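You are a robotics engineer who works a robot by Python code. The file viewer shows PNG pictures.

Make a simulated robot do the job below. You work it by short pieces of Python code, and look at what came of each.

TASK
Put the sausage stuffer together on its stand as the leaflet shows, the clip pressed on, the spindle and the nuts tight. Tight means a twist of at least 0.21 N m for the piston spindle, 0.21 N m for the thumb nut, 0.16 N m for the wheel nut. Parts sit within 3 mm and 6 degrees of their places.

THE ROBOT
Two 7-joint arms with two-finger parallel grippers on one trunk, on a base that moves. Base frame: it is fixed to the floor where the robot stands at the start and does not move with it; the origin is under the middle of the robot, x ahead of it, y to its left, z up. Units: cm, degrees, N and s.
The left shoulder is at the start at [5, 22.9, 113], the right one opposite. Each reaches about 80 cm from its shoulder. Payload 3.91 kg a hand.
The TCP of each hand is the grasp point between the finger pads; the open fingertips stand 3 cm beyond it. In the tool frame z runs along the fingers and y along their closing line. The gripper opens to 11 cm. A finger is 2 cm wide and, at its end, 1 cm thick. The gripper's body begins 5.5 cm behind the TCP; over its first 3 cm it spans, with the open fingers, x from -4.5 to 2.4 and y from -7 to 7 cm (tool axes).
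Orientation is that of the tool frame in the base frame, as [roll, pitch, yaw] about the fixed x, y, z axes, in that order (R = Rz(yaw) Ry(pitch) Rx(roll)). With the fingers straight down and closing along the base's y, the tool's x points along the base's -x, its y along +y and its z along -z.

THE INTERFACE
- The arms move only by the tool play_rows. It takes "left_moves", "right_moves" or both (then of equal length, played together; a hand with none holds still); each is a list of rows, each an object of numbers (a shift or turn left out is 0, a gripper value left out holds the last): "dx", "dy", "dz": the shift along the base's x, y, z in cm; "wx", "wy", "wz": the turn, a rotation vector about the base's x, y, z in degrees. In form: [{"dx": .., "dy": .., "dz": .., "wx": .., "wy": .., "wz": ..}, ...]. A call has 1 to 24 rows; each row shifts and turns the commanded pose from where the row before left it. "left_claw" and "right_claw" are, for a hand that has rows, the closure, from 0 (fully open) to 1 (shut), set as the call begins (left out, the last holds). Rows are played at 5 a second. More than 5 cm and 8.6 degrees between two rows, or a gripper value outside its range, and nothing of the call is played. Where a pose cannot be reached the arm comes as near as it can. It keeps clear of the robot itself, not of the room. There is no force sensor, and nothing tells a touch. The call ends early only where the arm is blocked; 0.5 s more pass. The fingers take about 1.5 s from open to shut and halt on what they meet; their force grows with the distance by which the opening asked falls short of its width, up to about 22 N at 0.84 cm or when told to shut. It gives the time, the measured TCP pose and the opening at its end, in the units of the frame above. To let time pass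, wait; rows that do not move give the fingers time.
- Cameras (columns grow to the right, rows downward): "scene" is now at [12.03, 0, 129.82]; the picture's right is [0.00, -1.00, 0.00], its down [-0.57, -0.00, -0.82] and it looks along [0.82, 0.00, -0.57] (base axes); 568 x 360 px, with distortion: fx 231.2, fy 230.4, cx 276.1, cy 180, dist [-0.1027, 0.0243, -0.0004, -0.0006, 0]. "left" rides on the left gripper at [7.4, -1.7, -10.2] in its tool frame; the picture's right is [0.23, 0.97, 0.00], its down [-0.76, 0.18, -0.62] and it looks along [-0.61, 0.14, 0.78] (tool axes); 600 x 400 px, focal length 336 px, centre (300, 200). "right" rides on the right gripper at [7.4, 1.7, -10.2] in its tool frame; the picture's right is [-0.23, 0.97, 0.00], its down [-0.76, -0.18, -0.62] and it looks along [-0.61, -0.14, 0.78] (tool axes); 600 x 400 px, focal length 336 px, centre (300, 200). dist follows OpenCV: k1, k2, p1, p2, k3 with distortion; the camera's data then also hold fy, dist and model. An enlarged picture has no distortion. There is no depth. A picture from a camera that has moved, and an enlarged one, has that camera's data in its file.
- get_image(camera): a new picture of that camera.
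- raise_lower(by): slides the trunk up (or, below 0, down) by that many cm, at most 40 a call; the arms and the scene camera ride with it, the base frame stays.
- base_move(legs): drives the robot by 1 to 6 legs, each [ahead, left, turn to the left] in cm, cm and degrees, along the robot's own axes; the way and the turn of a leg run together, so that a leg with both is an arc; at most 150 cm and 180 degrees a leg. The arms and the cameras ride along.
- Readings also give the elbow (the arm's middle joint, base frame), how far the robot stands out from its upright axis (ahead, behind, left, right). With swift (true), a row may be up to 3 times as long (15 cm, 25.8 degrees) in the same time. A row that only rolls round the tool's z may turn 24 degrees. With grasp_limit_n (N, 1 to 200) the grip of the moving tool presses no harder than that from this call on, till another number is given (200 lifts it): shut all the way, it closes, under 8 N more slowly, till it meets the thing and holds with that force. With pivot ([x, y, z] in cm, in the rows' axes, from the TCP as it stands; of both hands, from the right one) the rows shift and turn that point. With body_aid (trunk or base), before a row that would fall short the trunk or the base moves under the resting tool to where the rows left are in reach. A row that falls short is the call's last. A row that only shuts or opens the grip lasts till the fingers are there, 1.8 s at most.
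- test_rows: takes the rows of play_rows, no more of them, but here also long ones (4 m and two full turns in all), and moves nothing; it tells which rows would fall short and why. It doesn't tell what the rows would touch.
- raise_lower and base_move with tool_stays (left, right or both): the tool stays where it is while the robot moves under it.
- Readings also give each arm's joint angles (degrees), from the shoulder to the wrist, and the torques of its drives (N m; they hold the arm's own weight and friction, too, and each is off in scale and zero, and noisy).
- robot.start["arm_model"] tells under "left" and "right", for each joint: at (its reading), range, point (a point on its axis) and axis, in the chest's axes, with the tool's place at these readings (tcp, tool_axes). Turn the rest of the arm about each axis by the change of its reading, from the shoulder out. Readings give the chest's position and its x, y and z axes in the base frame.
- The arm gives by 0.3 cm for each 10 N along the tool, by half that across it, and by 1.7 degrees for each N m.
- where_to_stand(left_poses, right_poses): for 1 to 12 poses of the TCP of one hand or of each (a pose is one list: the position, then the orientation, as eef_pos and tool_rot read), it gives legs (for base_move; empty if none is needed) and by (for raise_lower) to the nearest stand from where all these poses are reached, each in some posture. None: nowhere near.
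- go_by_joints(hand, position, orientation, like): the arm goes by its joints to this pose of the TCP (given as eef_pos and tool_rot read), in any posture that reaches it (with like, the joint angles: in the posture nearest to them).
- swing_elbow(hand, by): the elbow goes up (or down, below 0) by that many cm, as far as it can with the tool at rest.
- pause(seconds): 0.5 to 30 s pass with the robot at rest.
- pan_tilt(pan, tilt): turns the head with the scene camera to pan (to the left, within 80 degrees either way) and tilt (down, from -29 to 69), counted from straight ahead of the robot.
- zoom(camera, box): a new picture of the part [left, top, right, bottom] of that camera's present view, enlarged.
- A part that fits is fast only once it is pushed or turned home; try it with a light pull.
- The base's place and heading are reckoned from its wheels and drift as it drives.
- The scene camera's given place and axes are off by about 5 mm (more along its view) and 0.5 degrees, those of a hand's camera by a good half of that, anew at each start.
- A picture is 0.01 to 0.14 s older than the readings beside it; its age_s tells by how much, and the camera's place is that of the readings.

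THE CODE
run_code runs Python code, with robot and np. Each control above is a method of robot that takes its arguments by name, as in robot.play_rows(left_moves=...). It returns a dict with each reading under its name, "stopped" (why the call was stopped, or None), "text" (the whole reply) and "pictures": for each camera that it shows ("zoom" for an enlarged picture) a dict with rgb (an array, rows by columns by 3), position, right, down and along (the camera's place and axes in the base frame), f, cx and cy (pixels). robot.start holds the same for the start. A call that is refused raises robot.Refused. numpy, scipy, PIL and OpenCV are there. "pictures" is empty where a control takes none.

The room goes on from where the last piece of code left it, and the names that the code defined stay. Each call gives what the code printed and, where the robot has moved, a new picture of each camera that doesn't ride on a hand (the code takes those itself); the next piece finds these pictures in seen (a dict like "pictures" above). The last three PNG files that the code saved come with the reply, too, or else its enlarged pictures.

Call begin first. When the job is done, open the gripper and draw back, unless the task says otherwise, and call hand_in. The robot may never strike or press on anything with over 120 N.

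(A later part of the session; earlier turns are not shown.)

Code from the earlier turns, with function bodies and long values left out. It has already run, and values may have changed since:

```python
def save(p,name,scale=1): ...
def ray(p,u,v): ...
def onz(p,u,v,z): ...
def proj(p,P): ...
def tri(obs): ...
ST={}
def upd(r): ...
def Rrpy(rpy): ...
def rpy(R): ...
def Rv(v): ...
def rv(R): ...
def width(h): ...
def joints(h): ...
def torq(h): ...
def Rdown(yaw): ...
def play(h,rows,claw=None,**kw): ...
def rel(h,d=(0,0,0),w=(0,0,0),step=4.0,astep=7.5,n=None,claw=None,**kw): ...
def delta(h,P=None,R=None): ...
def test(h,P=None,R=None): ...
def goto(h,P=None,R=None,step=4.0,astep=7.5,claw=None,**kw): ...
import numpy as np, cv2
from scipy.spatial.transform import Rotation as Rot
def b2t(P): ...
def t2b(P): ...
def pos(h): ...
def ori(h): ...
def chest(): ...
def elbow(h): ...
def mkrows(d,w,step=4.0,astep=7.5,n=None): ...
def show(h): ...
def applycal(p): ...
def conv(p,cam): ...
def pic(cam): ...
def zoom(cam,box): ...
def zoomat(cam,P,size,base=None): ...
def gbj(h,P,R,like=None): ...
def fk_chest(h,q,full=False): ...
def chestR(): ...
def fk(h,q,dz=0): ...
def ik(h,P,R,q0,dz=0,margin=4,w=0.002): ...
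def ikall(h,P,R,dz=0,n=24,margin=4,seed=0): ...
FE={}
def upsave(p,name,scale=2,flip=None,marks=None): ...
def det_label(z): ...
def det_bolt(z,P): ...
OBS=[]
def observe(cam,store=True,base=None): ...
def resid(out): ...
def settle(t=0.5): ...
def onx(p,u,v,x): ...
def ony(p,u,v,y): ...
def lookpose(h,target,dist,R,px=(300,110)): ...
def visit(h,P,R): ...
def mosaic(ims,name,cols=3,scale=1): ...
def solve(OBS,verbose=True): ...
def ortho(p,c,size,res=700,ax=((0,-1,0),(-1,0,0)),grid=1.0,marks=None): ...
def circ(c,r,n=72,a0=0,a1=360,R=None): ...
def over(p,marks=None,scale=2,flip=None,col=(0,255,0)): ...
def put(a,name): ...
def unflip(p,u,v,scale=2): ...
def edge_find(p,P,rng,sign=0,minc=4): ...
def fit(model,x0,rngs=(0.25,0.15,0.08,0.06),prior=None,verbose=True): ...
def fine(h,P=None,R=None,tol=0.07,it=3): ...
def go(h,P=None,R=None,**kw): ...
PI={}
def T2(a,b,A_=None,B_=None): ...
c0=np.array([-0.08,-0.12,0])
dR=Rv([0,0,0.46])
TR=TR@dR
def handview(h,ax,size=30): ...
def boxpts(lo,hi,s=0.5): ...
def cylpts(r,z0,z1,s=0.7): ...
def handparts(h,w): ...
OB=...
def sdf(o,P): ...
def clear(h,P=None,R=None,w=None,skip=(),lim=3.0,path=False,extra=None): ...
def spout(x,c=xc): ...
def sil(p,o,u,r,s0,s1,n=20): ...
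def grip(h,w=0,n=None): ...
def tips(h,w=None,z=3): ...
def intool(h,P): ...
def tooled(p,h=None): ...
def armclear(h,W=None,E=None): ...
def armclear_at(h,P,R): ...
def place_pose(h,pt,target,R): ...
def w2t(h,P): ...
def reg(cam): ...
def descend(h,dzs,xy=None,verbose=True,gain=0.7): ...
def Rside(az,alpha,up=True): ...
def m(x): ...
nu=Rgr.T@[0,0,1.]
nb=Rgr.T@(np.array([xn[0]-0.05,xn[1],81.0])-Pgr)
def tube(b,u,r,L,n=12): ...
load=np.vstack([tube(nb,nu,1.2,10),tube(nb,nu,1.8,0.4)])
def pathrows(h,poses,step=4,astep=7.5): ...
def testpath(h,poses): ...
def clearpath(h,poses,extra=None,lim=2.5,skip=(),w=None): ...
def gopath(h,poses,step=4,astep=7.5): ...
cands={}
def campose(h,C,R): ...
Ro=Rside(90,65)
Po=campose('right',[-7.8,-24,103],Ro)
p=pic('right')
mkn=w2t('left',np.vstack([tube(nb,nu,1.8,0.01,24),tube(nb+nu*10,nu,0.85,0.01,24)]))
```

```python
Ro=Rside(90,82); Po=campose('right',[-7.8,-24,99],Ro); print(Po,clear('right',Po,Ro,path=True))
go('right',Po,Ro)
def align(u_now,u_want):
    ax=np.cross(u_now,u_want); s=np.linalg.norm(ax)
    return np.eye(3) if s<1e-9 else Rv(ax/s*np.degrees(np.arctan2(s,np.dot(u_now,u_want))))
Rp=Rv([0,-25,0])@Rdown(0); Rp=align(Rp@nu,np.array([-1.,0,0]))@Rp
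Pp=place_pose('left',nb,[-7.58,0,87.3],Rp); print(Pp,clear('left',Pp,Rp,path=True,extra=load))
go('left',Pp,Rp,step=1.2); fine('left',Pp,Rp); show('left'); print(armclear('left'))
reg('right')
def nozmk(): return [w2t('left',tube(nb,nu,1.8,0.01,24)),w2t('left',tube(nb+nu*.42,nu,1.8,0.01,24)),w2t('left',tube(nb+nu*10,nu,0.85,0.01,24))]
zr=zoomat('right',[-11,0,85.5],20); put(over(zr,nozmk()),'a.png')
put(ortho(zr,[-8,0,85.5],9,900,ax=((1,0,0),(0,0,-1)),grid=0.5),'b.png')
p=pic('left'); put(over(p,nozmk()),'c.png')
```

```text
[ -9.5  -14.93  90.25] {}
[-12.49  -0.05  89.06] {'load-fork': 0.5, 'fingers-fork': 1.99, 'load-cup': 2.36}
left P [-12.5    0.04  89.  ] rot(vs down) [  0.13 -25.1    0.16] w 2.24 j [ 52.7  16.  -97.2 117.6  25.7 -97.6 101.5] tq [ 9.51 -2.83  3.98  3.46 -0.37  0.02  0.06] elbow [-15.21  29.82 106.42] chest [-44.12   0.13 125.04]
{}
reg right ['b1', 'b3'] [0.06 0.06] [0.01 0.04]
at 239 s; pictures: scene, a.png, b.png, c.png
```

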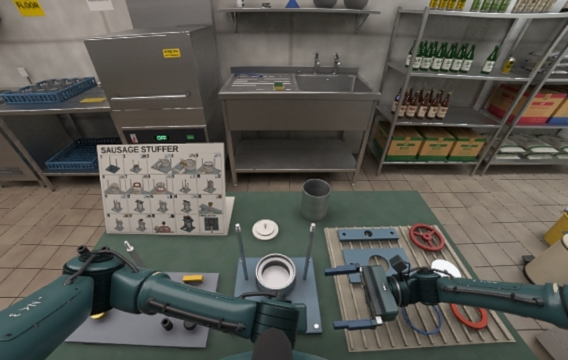

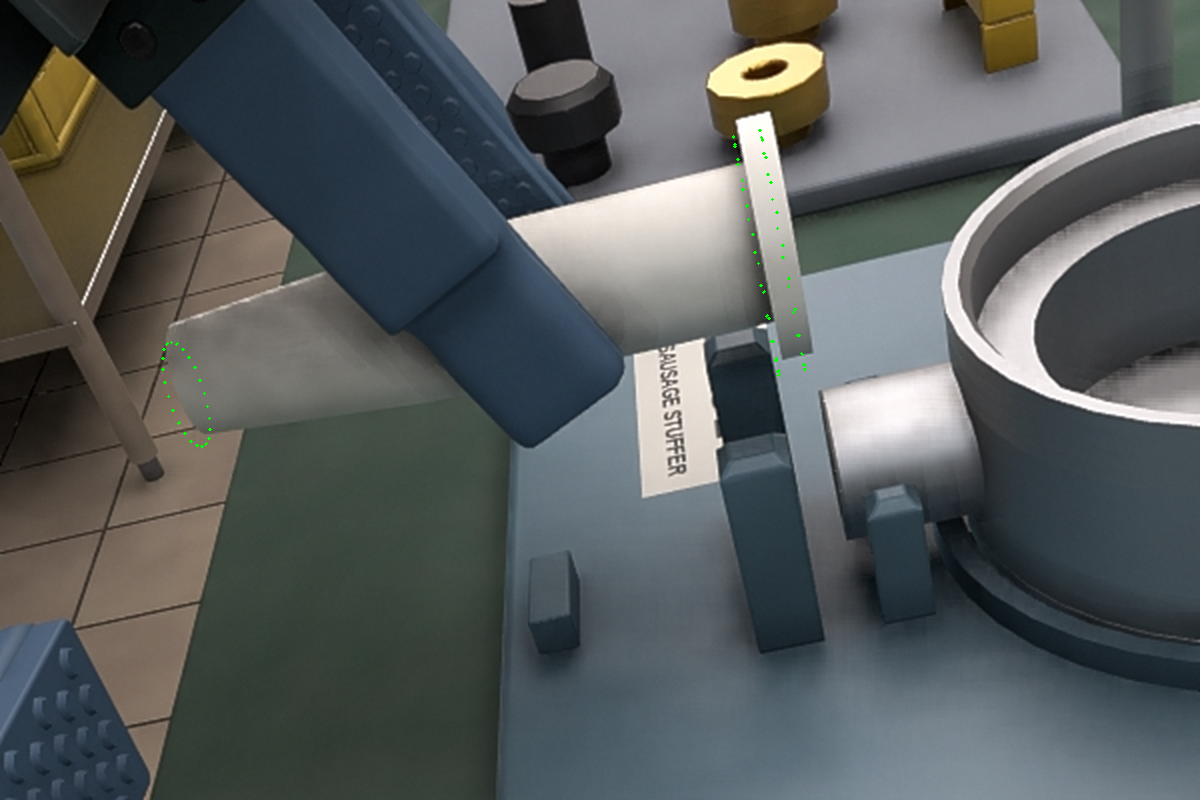

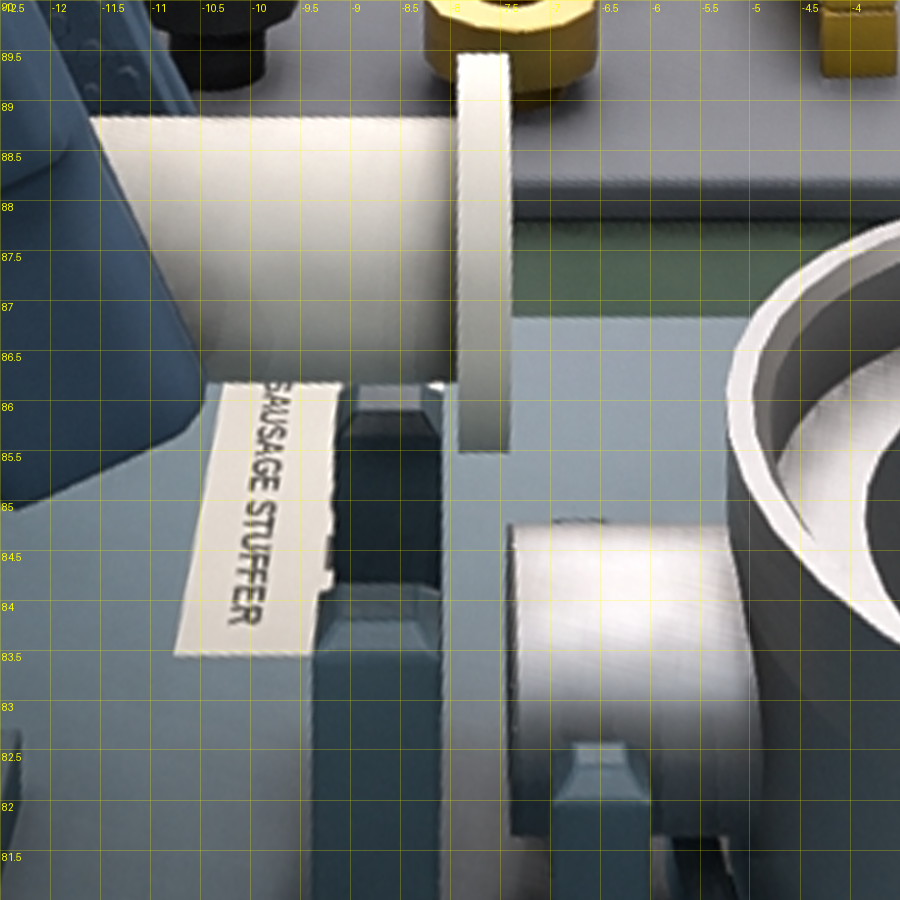

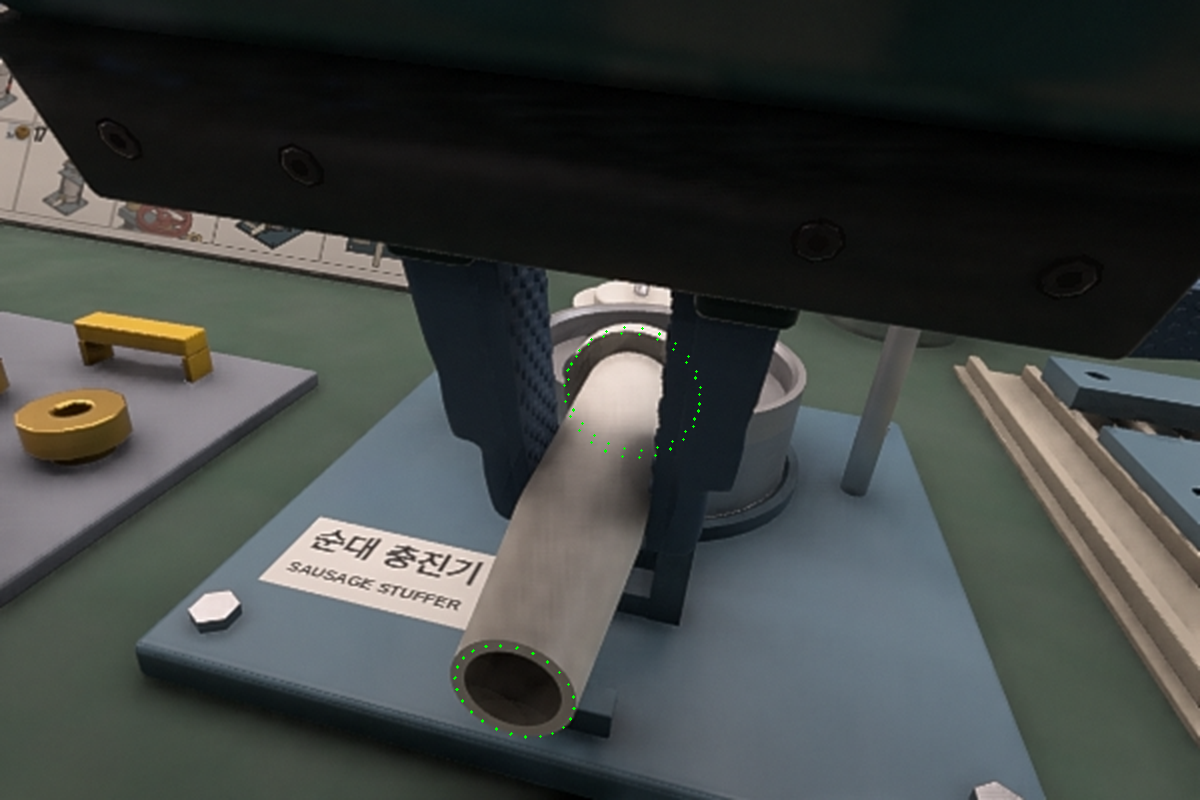

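```python
reg('left')
def side(h,c,size,res=600,ax=((1,0,0),(0,0,-1)),grid=0.5): return ortho(zoomat(h,c,size*1.6),c,size,res,ax=ax,grid=grid)
rel('left',[-0.09,0,0]); settle(); descend('left',[0.6]); a=side('right',[-8,0,85],6)
reg('left')
mosaic([a],'a.png',1,1.3)
```

```text
reg left ['l0', 'l1', 'l2', 'l3', 'b0'] [-0.13 -0.08] [0.01 0.12]
cmd 0.60 got 0.66 [-12.52   0.12  88.34] [  0.25 -24.9    0.28] w 2.24 tq [ 9.38 -2.87  4.06  3.49 -0.39  0.    0.05]
reg left ['l0', 'l1', 'l2', 'l3', 'b0', 'b1'] [-0.13 -0.07] [0.02 0.06]
at 240 s; pictures: scene, a.png
```

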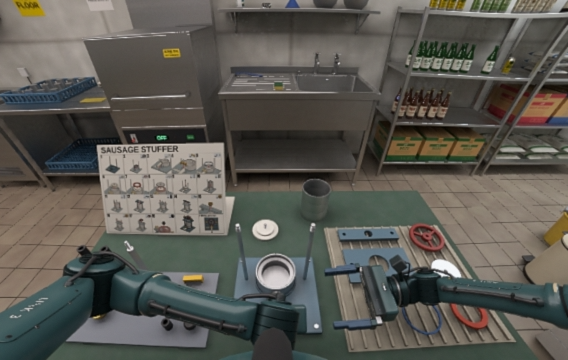

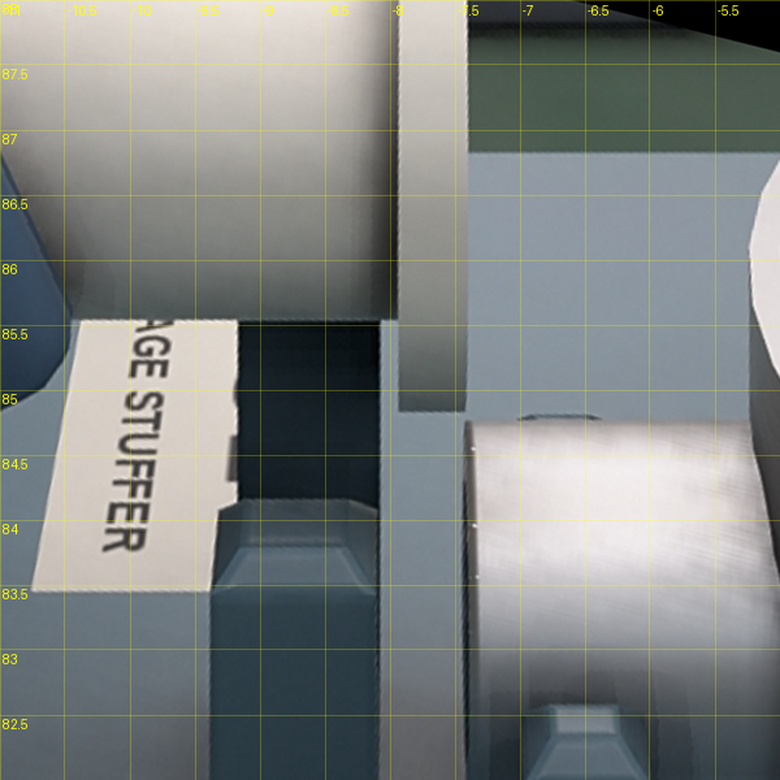

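```python
rel('left',[-0.1,-0.18,0]); settle(); show('left'); a=side('right',[-8,0,85],6); reg('left')
zl=zoomat('left',[-12,0,84],16)
mosaic([a,over(zl,nozmk(),1.5)],'a.png',2,1)
```

```text
left P [-12.75  -0.24  88.39] rot(vs down) [  0.13 -25.     0.16] w 2.24 j [ 52.   15.5 -97.7 116.7  24.9 -97.2 101.6] tq [ 9.68 -2.12  4.06  3.41 -0.37  0.01  0.05] elbow [-15.47  29.45 106.34] chest [-44.12   0.13 125.04]
reg left ['l0', 'l1', 'l2', 'l3', 'b0', 'b1'] [-0.15 -0.04] [0.02 0.02]
at 242 s; pictures: scene, a.png
```

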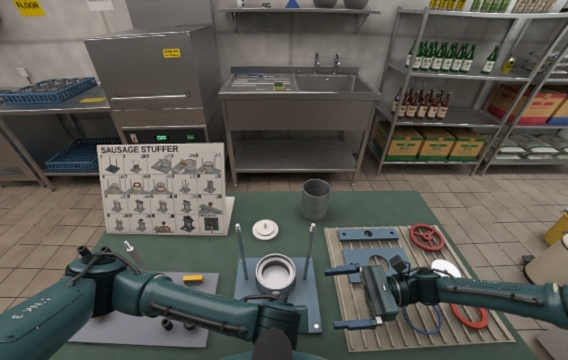

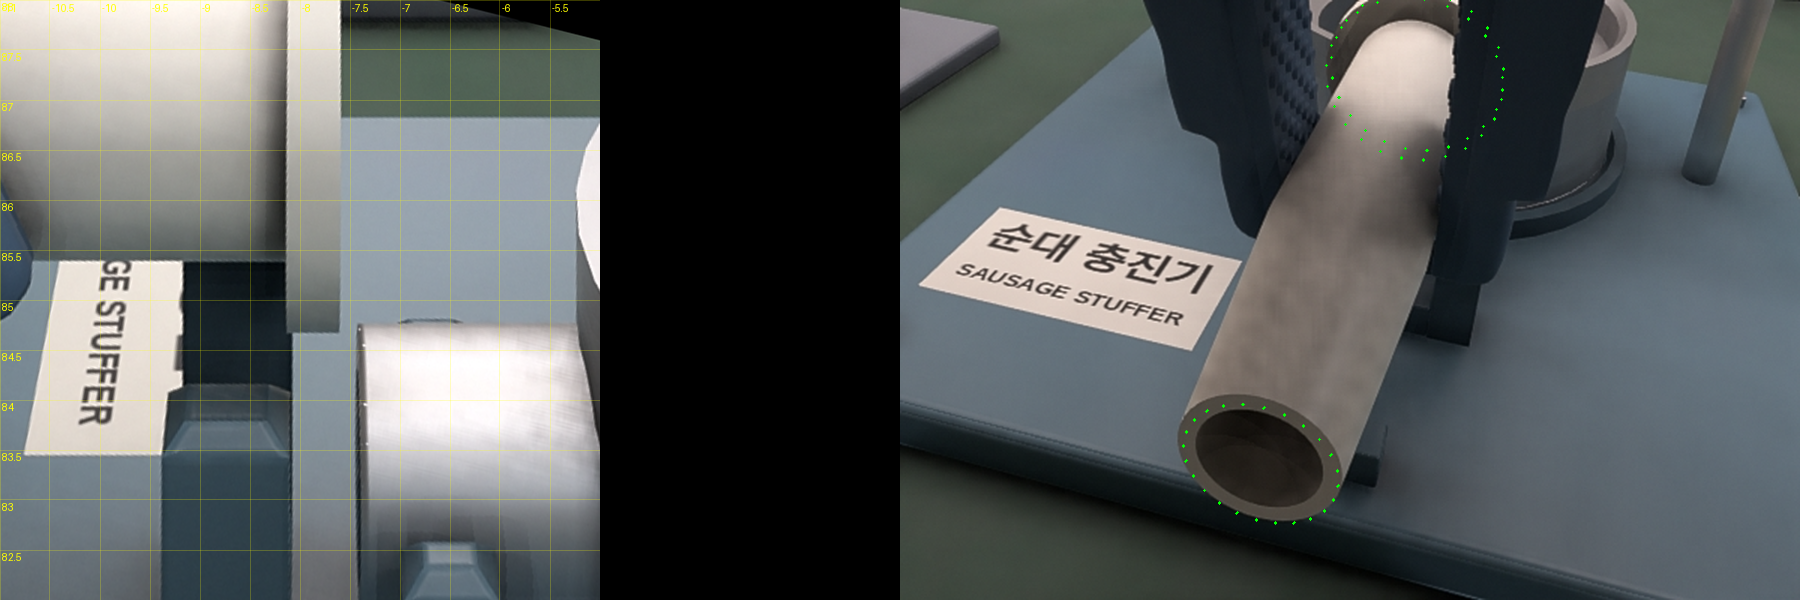

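```python
ims=[]
rel('left',[0.07,0.08,-0.4]); settle(); show('left'); ims.append(side('right',[-8,0,84.5],6))
descend('left',[0.6]); ims.append(side('right',[-8,0,84.5],6))
mosaic(ims,'a.png',2,1)
```

```text
left P [-12.65  -0.14  88.02] rot(vs down) [  0.13 -25.     0.16] w 2.24 j [ 51.7  15.8 -98.  116.2  24.5 -96.5 101.5] tq [ 9.58 -2.5   4.1   3.6  -0.39 -0.02  0.06] elbow [-15.14  29.51 106.01] chest [-44.12   0.13 125.04]
cmd 0.60 got 0.69 [-12.61  -0.22  87.33] [  0.23 -25.1    0.18] w 2.24 tq [ 9.46 -2.28  4.03  3.49 -0.38  0.    0.04]
at 244 s; pictures: scene, a.png
```

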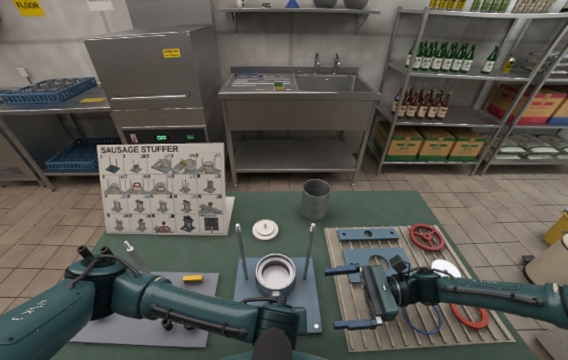

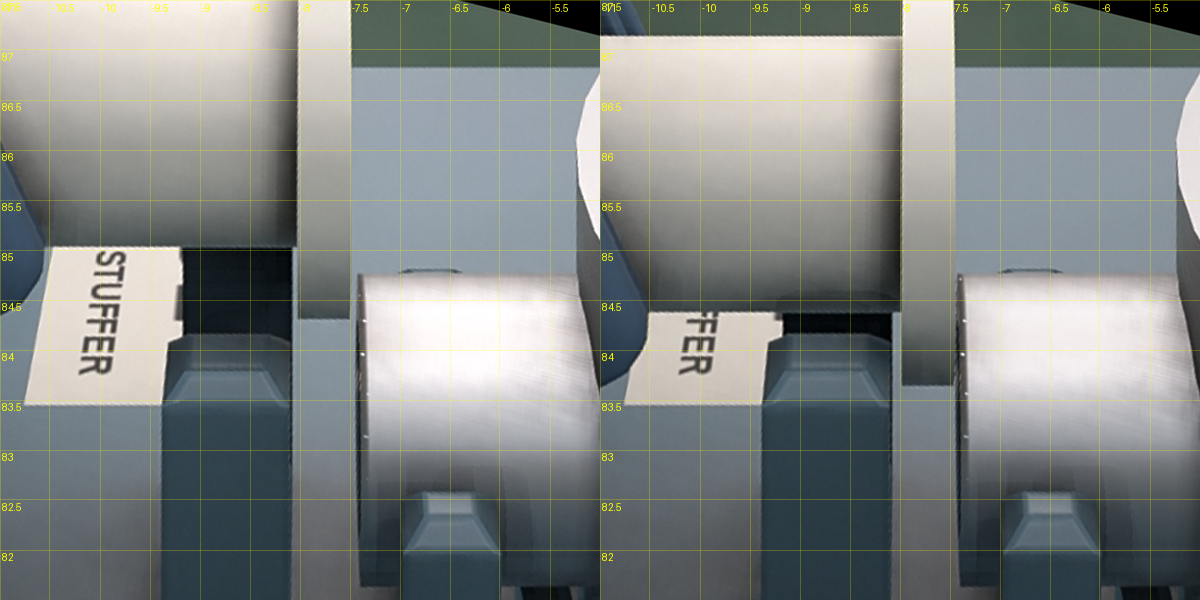

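```python
rel('left',[0,0.1,0]); settle()
descend('left',[0.7,0.7,0.5,0.3,0.2]); print(clear('left'),armclear('left'))
zr=zoomat('right',[-11,0,84],20); put(over(zr),'a.png')
put(side('right',[-10,0,84],10,800),'b.png')
```

```text
cmd 0.70 got 0.71 [-12.57   0.    86.62] [  0.15 -25.1    0.26] w 2.24 tq [ 9.69 -2.83  4.    3.51 -0.37 -0.04  0.04]
cmd 0.70 got 0.71 [-12.68   0.08  85.91] [  0.13 -25.     0.16] w 2.24 tq [ 9.48 -2.16  4.06  3.6  -0.38 -0.01  0.05]
cmd 0.50 got 0.41 [-12.64  -0.02  85.5 ] [  0.13 -24.9    0.16] w 2.24 tq [ 9.6  -2.89  4.04  3.54 -0.38 -0.01  0.06]
cmd 0.30 got 0.36 [-12.52  -0.05  85.14] [  0.23 -25.     0.18] w 2.24 tq [ 9.59 -2.09  4.    3.69 -0.37  0.01  0.05]
cmd 0.20 got 0.31 [-12.46  -0.01  84.83] [  0.03 -25.1    0.14] w 2.24 tq [ 9.45 -2.76  3.88  3.68 -0.38  0.01  0.05]
{'fingers-table': 1.69, 'fingers-plate': 0.39, 'fingers-fork': 0.87} {}
at 251 s; pictures: scene, a.png, b.png
```

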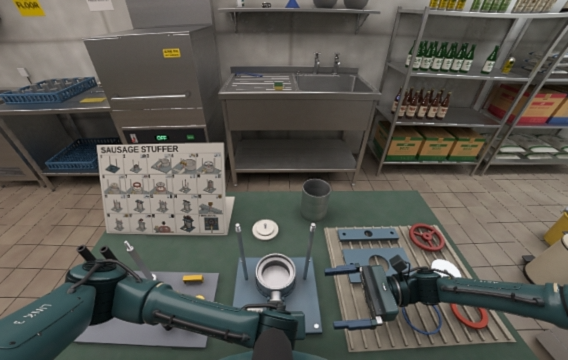

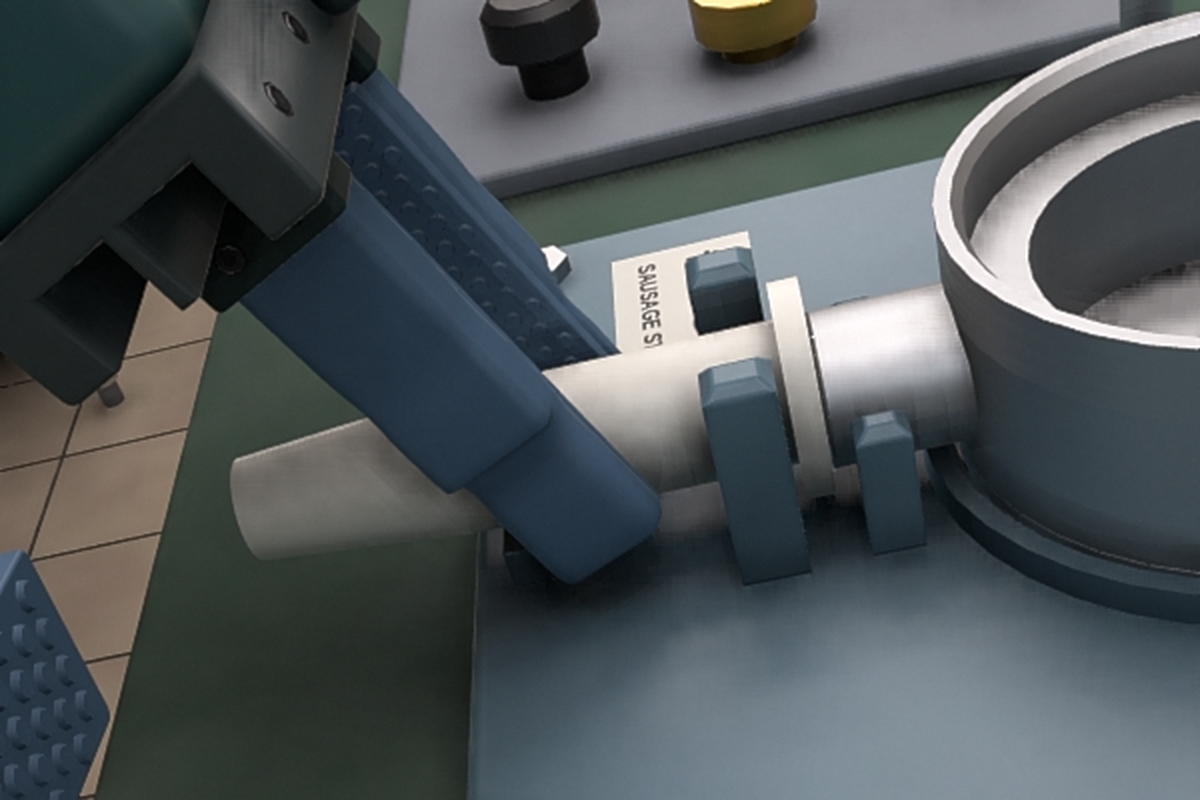

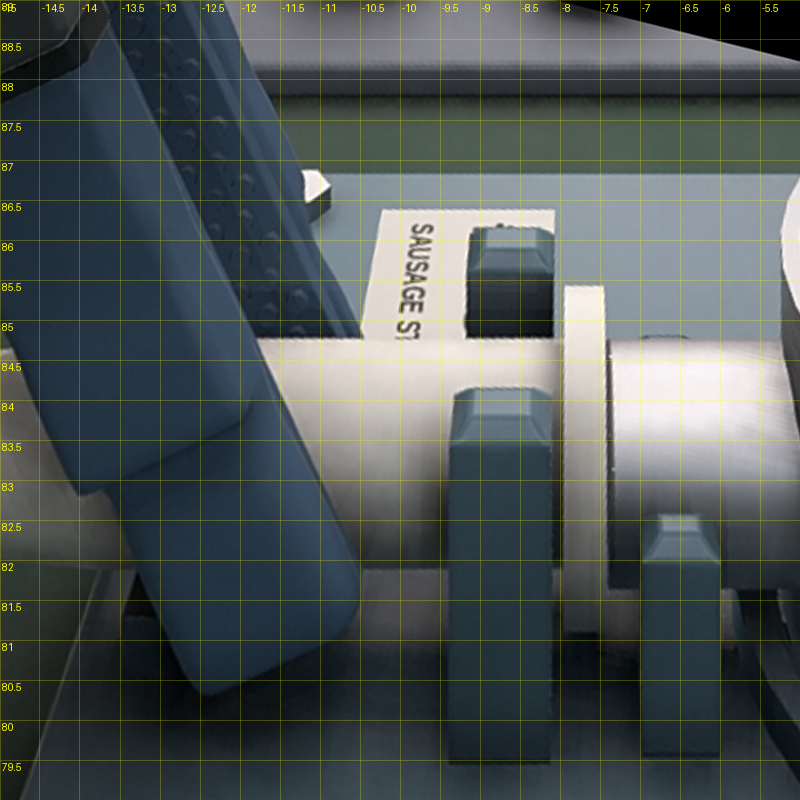

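```python
descend('left',[0.18])
grip('left',4.2)
rel('left',ori('left')@[0,0,-6],step=1.5); settle()
put(side('right',[-11.5,0,84],14,900),'b.png')
p=pic('left'); put(over(p),'c.png')
OB['nozzle']=('box',[-17.6,-1.25,81.3],[-7.4,1.25,84.45]); OB['flange']=('box',[-8.05,-1.8,81.3],[-7.4,1.8,85.0])
```

```text
cmd 0.18 got 0.07 [-12.51  -0.04  84.76] [  0.11 -25.1    0.06] w 2.24 tq [ 9.21 -2.57  3.67  3.65 -0.3   0.04  0.05]
at 254 s; pictures: scene, b.png, c.png
```

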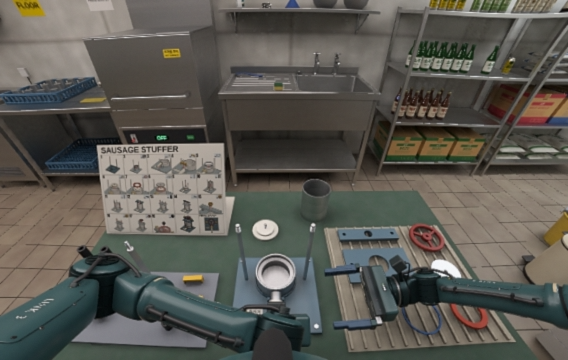

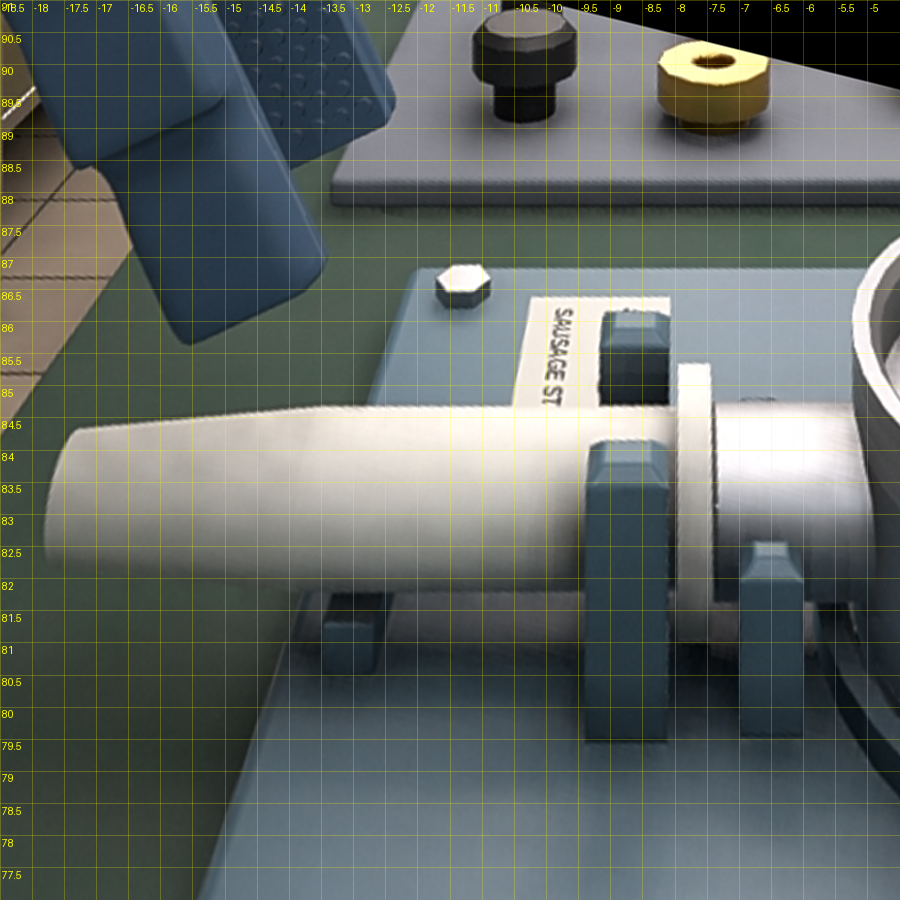

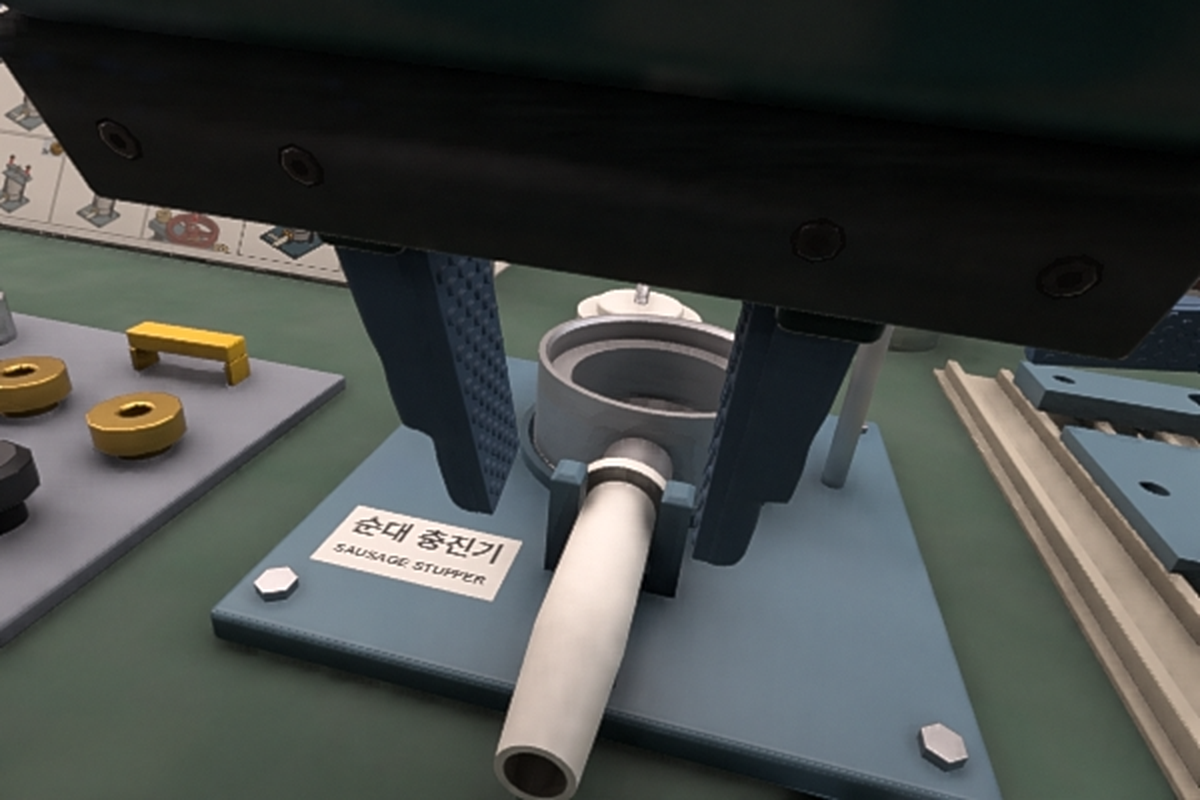

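```python
poses=[([-14,8,93],Rv([0,-20,0])@Rdown(0)),([-9,20.5,89],Rv([0,-20,0])@Rdown(0))]
print(clearpath('left',poses)); gopath('left',poses); show('left'); print(armclear('left'))
PI['l_clip1']=zoomat('left',[-1.3,22.5,82.3],9); put(over(PI['l_clip1']),'a.png')
go('left',[-3,21,92],Rdown(0)); show('left')
PI['l_clip2']=zoomat('left',[-1.3,22.5,82.3],9); put(over(PI['l_clip2']),'b.png')
PI['r_clip']=zoomat('right',[-1.3,22.5,82.3],9); put(over(PI['r_clip']),'c.png')
```

```text
{}
left P [-9.09 20.31 88.82] rot(vs down) [  0.02 -19.9    0.14] w 4.24 j [ 55.8  57.7 -94.2 128.9  34.1 -72.9  81.7] tq [ 8.53  2.32  4.    2.89 -0.25  0.12  0.04] elbow [-24.08  48.14 114.72] chest [-44.08   0.06 125.02]
{}
left P [-3.15 21.1  91.92] rot(vs down) [0.2  0.1  0.04] w 4.24 j [ 66.5  50.5 -87.3 108.9  70.7 -80.6  59.9] tq [11.34  1.67  5.12  1.74 -0.02  0.09  0.09] elbow [-19.3   45.46 116.72] chest [-44.08   0.06 125.02]
at 259 s; pictures: scene, a.png, b.png, c.png
```

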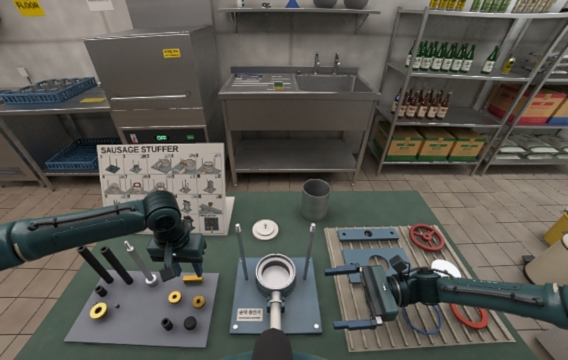

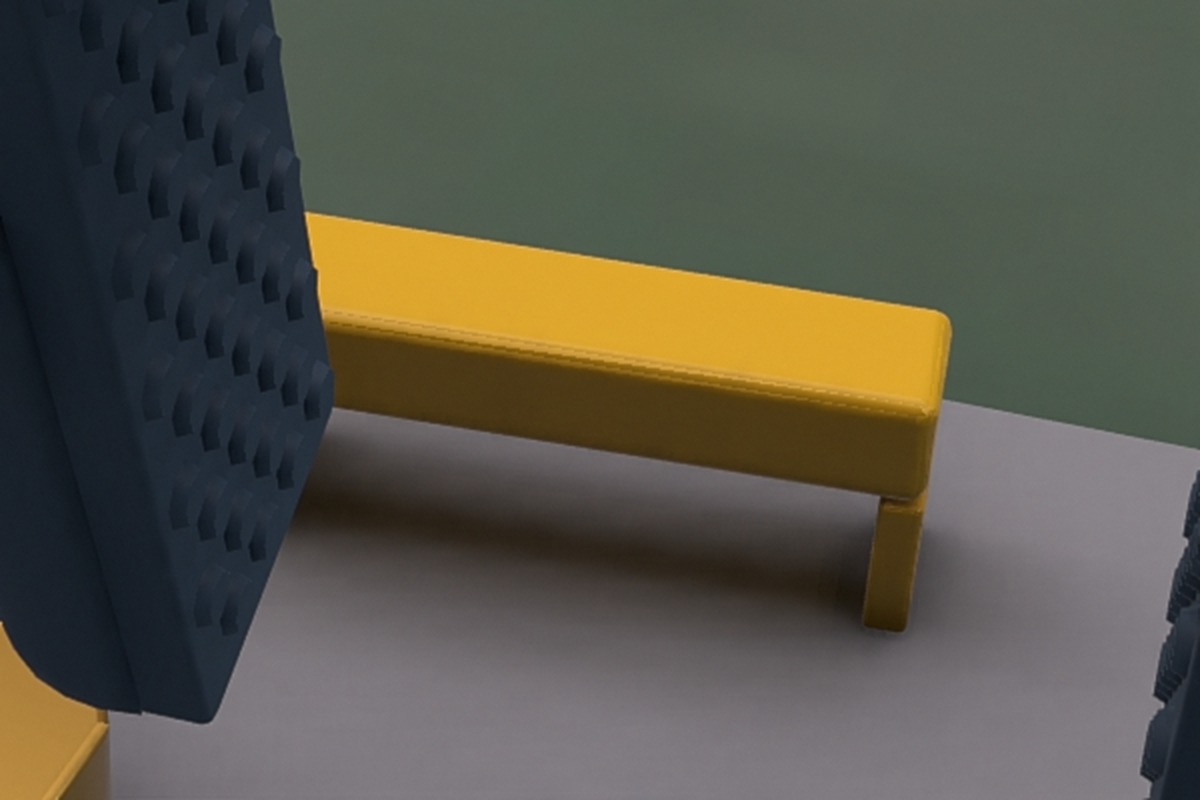

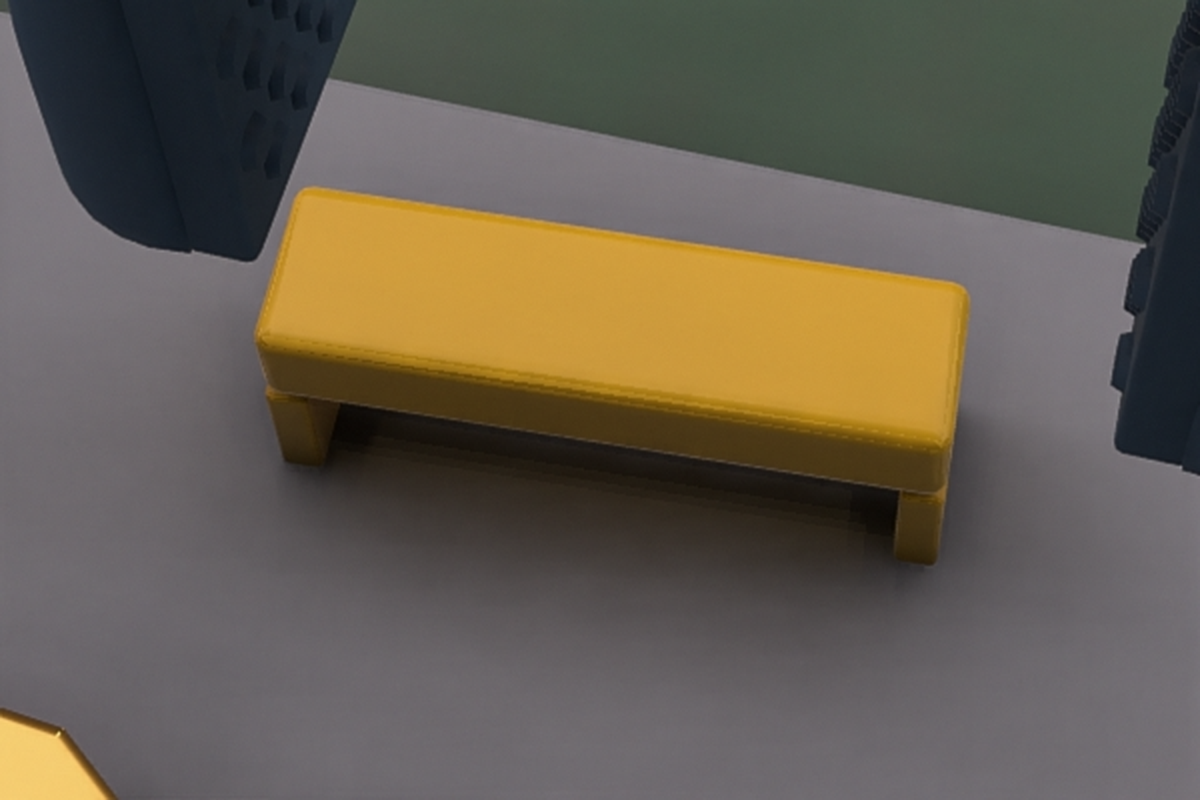

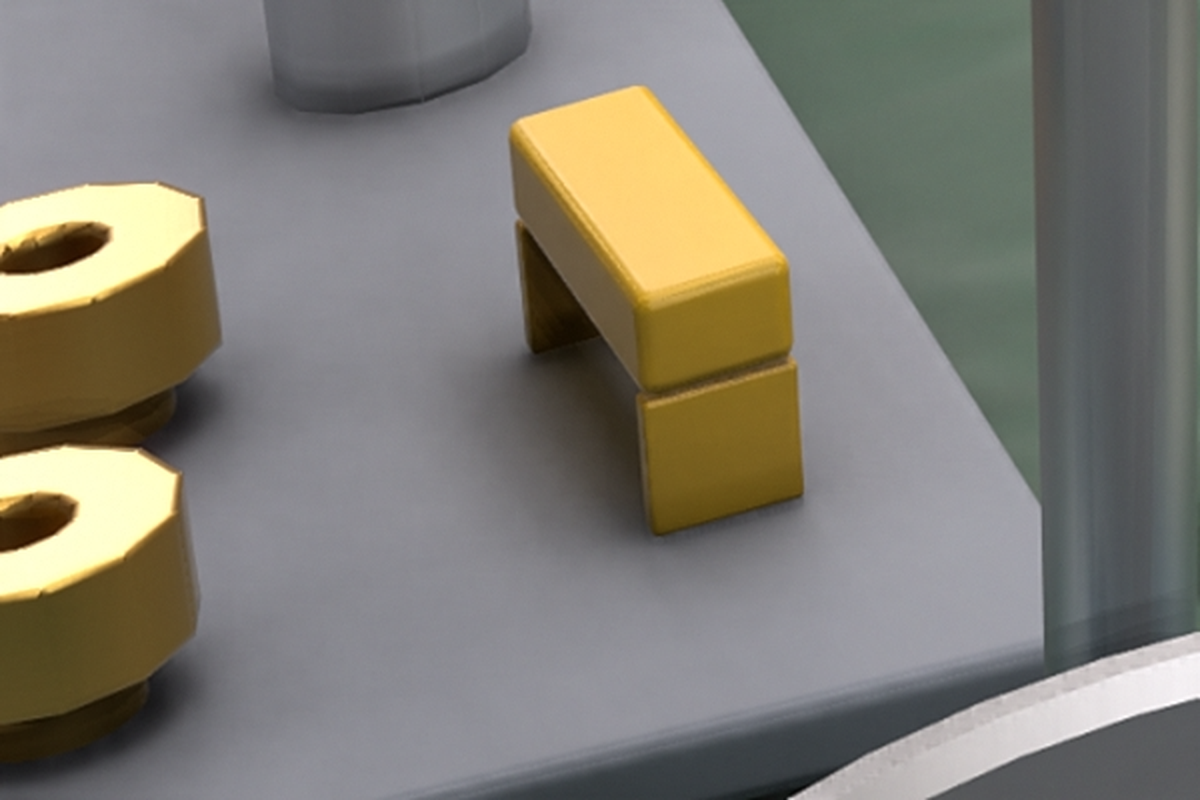

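```python
A,B,C=PI['l_clip1'],PI['l_clip2'],PI['r_clip']
def T3(*obs): return tri([unflip(p,*uv) for p,uv in obs])
for n,o in dict(legR_out=[(A,(906,631)),(B,(938,565)),(C,(660,535))],legR_in=[(A,(863,626)),(B,(893,561))],legR_top=[(A,(922,508)),(B,(945,500)),(C,(648,402))],
  topNR=[(A,(928,410)),(B,(944,445)),(C,(646,300))],topFR=[(A,(946,316)),(B,(964,287)),(C,(785,260))],topNL=[(B,(263,338)),(C,(515,127))],topFL=[(B,(305,191)),(C,(642,88))],legL_in=[(B,(324,465)),(C,(536,353))]).items(): print(n,*T3(*o))
print(onz(*unflip(B,285,461),81.0),onz(*unflip(B,324,465),81.0),onz(*unflip(B,893,561),81.0),onz(*unflip(B,938,565),81.0))
put(ortho(B,[-1.3,22.5,83.0],7,700,grid=0.5),'a.png')
```

```text
legR_out [-1.33 19.9  80.75] [0.07, 0.07, 0.0]
legR_in [-1.37 20.24 80.74] [0.06, 0.06]
legR_top [-1.34 19.92 81.93] [0.07, 0.07, 0.01]
topNR [-1.29 19.98 82.77] [0.08, 0.07, 0.01]
topFR [-0.04 20.05 82.78] [0.06, 0.06, 0.03]
topNL [-1.62 25.   82.72] [0.03, 0.03]
topFL [-0.38 25.09 82.75] [0.04, 0.04]
legL_in [-1.65 24.75 80.73] [0.03, 0.03]
[-1.76 24.99 81.  ] [-1.73 24.68 81.  ] [-1.48 20.17 81.  ] [-1.43 19.83 81.  ]
at 259 s; pictures: a.png
```

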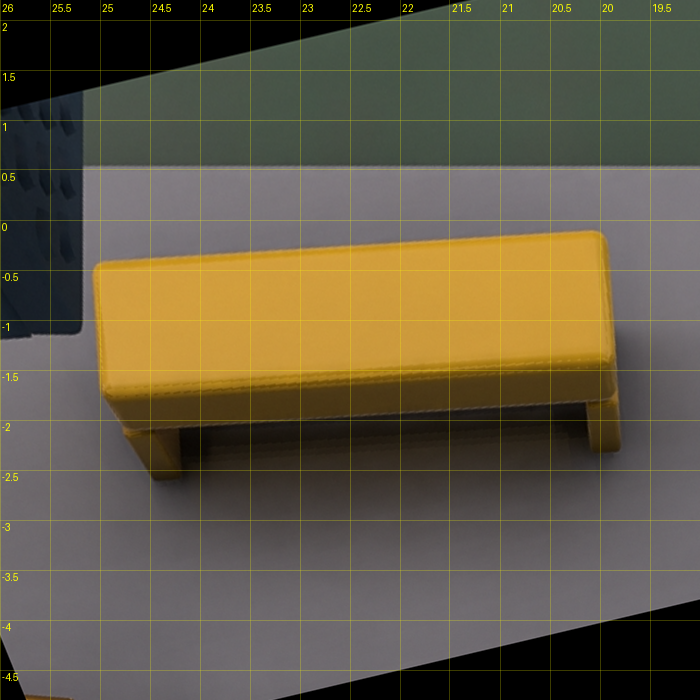

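```python
del OB['clip']
Rg=Rdown(3.7); Pg=np.array([-0.85,22.52,84.35])
grip('left',7.0)
print(clear('left',Pg,Rg,path=True),armclear_at('left',Pg,Rg))
go('left',Pg+[0,0,3],Rg,step=1.5); fine('left',Pg+[0,0,3],Rg); 
def boxmk(c,R,sz):
    return np.array([[x,y,z] for x in(-.5,.5) for y in np.linspace(-.5,.5,9) for z in(0,)])*sz@R.T+c
z0=zoomat('left',[-0.85,22.5,82.8],12)
a=over(z0,[boxmk([-0.83,22.53,82.8],Rv([0,0,3.7]),[1.4,5.2,1]),tips('left')],1.3)
go('left',Pg,Rg,step=0.75); show('left'); print(armclear('left'))
z0=zoomat('left',[-0.85,22.5,82.8],12)
b=over(z0,[boxmk([-0.83,22.53,82.8],Rv([0,0,3.7]),[1.4,5.2,1]),tips('left')],1.3)
mosaic([a,b],'a.png',2)
```

```text
{'fingers-nut1': 2.02, 'fingers-tray': 0.25, 'fingers-table': 1.35} ({}, array([ 60.,  46., -90.,  96.,  67., -71.,  57.]), np.float64(0.0))
left P [-0.93 22.76 84.32] rot(vs down) [-0.2  -0.01  3.64] w 6.94 j [ 60.7  46.7 -90.3  95.8  67.  -70.9  56.8] tq [12.41  1.27  4.86  1.87  0.06  0.06  0.06] elbow [-19.14  43.92 113.68] chest [-44.13   0.11 124.96]
{}
at 268 s; pictures: scene, a.png
```

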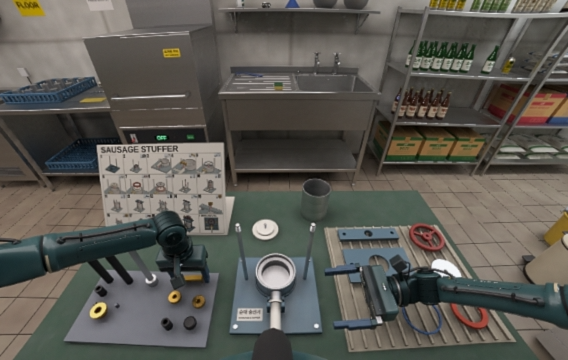

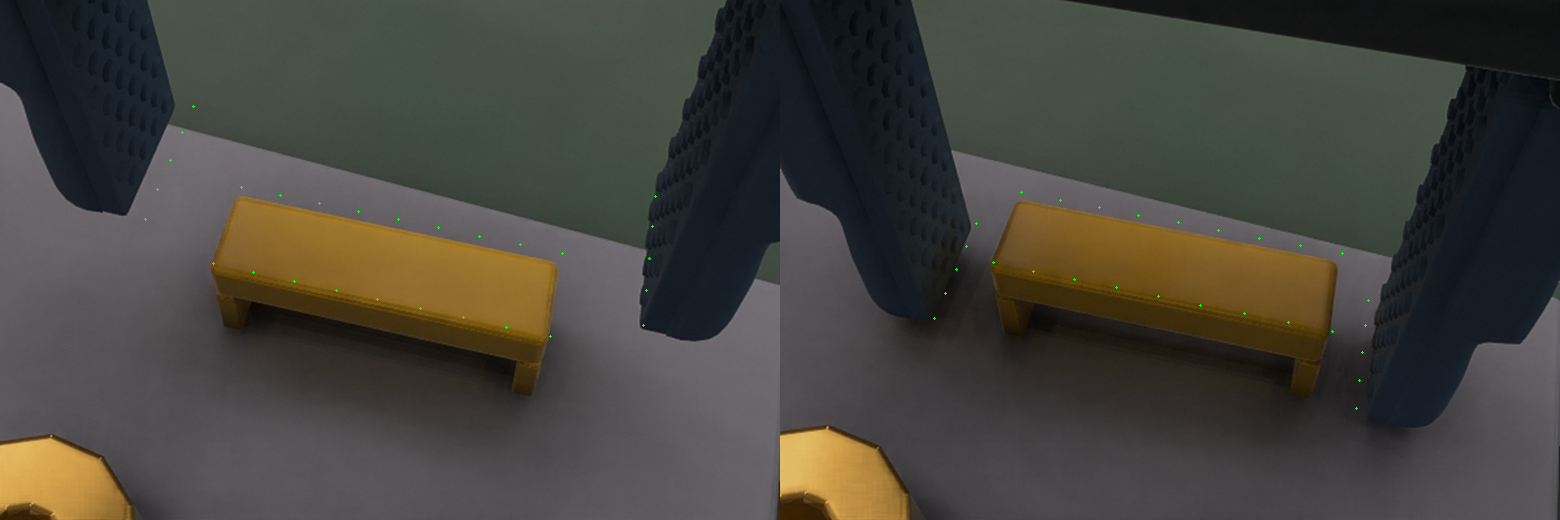

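```python
def camtcp(p):
    s=1 if p['cam']=='right' else -1
    return p['P0']-ori(p['cam'])@[7.4,1.7*s,-10.2]
for i in range(5):
    p=pic('left'); print(pos('left'),camtcp(p),p['age_s'],ST['t']); settle()
```

```text
[-0.93 22.76 84.32] [-0.81 22.75 84.29] 0.033 268.0
[-0.91 22.74 84.33] [-0.81 22.74 84.29] 0.045 268.5
[-0.91 22.74 84.33] [-0.81 22.74 84.29] 0.025 269.0
[-0.92 22.75 84.33] [-0.81 22.74 84.29] 0.037 269.5
[-0.92 22.75 84.33] [-0.81 22.75 84.29] 0.05 270.0
at 271 s; pictures: scene
```

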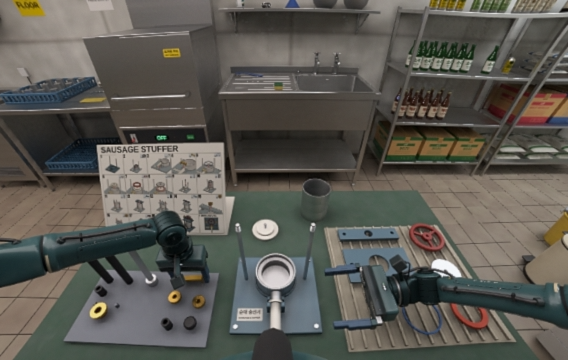

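```python
rows=[]
for ob in OBS:
    if not ob or ob[0][1]['cam']=='scene': continue
    z=ob[0][1]; P0=dR@z['P0']+c0; R0=dR@z['R0']
    off=z['tR'].T@(P0-z['tcp']); Rm=z['tR'].T@R0
    e=np.median([(onz(zz,d[0],d[1],FE[n][2])-FE[n])[:2] for n,zz,d in ob],0)
    rows.append((z['cam'],off,Rm,e,z['tR']))
MOUNT={}
for c in('left','right'):
    O=np.array([r[1] for r in rows if r[0]==c]); Rm=Rot.from_matrix([r[2] for r in rows if r[0]==c]); MOUNT[c]=(O.mean(0),Rm.mean().as_matrix())
    print(c,O.mean(0),O.std(0),np.degrees((Rm*Rm.mean().inv()).as_rotvec()).std(0))
    D=np.array([(r[4]@(r[1]-O.mean(0)))[:2] for r in rows if r[0]==c]); E=np.array([r[3] for r in rows if r[0]==c])
    print('cam-minus-tcp',D.std(0),'world err',E.std(0),'cov',(D*E).mean(0)*100,'varD',D.var(0)*100)
```

```text
left [  7.36  -1.6  -10.2 ] [0.08 0.09 0.09] [0.07 0.07 0.06]
cam-minus-tcp [0.05 0.1 ] world err [0.05 0.04] cov [0.09 0.32] varD [0.27 1.06]
right [  7.42   1.75 -10.27] [0.11 0.07 0.06] [0.1  0.07 0.08]
cam-minus-tcp [0.1  0.08] world err [0.05 0.06] cov [0.24 0.16] varD [0.99 0.62]
at 271 s; pictures: none, as the robot has not moved
```

```python
ML={'left':[],'right':[]}
for r in rows: ML[r[0]].append((r[1],r[2]))
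src='''
FUS={}
def rawpos(h): return b2t(ST[h+'_eef_pos'])
def rawori(h): return TR.T@Rrpy(ST[h+'_tool_rot'])
def mount(h):
    return np.mean([m[0] for m in ML[h]],0),Rot.from_matrix([m[1] for m in ML[h]]).mean().as_matrix()
def conv(p,cam):
    p=dict(p); p['cam']=cam
    R=np.stack([p['right'],p['down'],p['along']],1); U,_,V=np.linalg.svd(R); R=U@V
    p['R0']=TR.T@R; p['P0']=b2t(p['position'])
    if cam!='scene':
        Pr,Rr=rawpos(cam),rawori(cam); off=Rr.T@(p['P0']-Pr); mo,mR=mount(cam)
        ok=np.linalg.norm(off-mo)<0.5
        if ok and np.linalg.norm(off-ML[cam][-1][0])>0.04: ML[cam].append((off,Rr.T@p['R0']))
        Rc=p['R0']@mR.T; k=0.3 if ok else 0
        Rf=Rv(k*rv(Rr@Rc.T))@Rc; Pf=(1-k)*(p['P0']-Rf@mo)+k*Pr
        p['tcp'],p['tR']=Pf,Rf; p['P0']=Pf+Rf@mo; p['R0']=Rf@mR
        FUS[cam]=(ST['t'],Pf,Rf)
    return applycal(p)
def fused(h):
    if h not in FUS or FUS[h][0]!=ST['t']: pic(h)
    return FUS[h]
def pos(h): return fused(h)[1].copy()
def ori(h): return fused(h)[2].copy()
'''
open('helpers7.py','w').write(src); exec(src)
import time; t0=time.time(); show('left'); print(time.time()-t0)
def clipfit(h,x0,size=9):
    # top face of the clip in tool frame: x = cx,cy,ztop,yaw
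    q=tooled(zoomat(h,w2t(h,x0[:3])[0],size))
    def m(x):
        R=Rv([0,0,x[3]]); c=np.array([x[0],x[1],x0[2]]); L=np.linspace(-2.2,2.2,25)
        return [(q,np.array([[-0.68,y,0.03] for y in L])@R.T+c),(q,np.array([[0.69,y,0.8] for y in L])@R.T+c)]
    return q,m
rel('left',[-0.05,-0.15,0]); settle(); show('left')
print(grip('left',0)); show('left'); Pgr=pos('left'); Rgr=ori('left')
z0=zoomat('left',[-0.85,22.5,82.8],12)
rel('left',[0,0,4],step=1); settle()
z1=zoomat('left',[-0.85,22.5,86.8],12)
mosaic([over(z0,None,1.3),over(z1,None,1.3),ortho(tooled(z1),[0,0,1.55],7,520,ax=((0,-1,0),(1,0,0)),grid=0.5)],'a.png',3,0.8)
```

```text
left P [-0.87 22.68 84.3 ] rot(vs down) [-0.17  0.05  3.58] w 6.94 j [ 60.7  46.7 -90.3  95.9  67.  -70.9  56.8] tq [11.94  1.81  4.81  1.82  0.05  0.08  0.05] elbow [-19.14  43.92 113.68] chest [-44.13   0.11 124.96]
1.3623075485229492
left P [-0.79 22.6  84.39] rot(vs down) [-0.21  0.04  3.63] w 6.94 j [ 60.7  46.6 -90.3  95.9  67.  -71.   56.9] tq [11.85  1.81  4.99  1.86  0.05  0.09  0.06] elbow [-18.97  43.96 113.83] chest [-44.13   0.11 124.96]
5.15
left P [-0.91 22.5  84.27] rot(vs down) [0.28 0.09 3.86] w 5.15 j [ 60.7  46.3 -90.4  95.9  66.6 -71.4  57.5] tq [11.92  1.56  4.86  1.91  0.05  0.09  0.07] elbow [-19.04  44.16 113.89] chest [-44.13   0.11 124.96]
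at 275 s; pictures: scene, a.png
```

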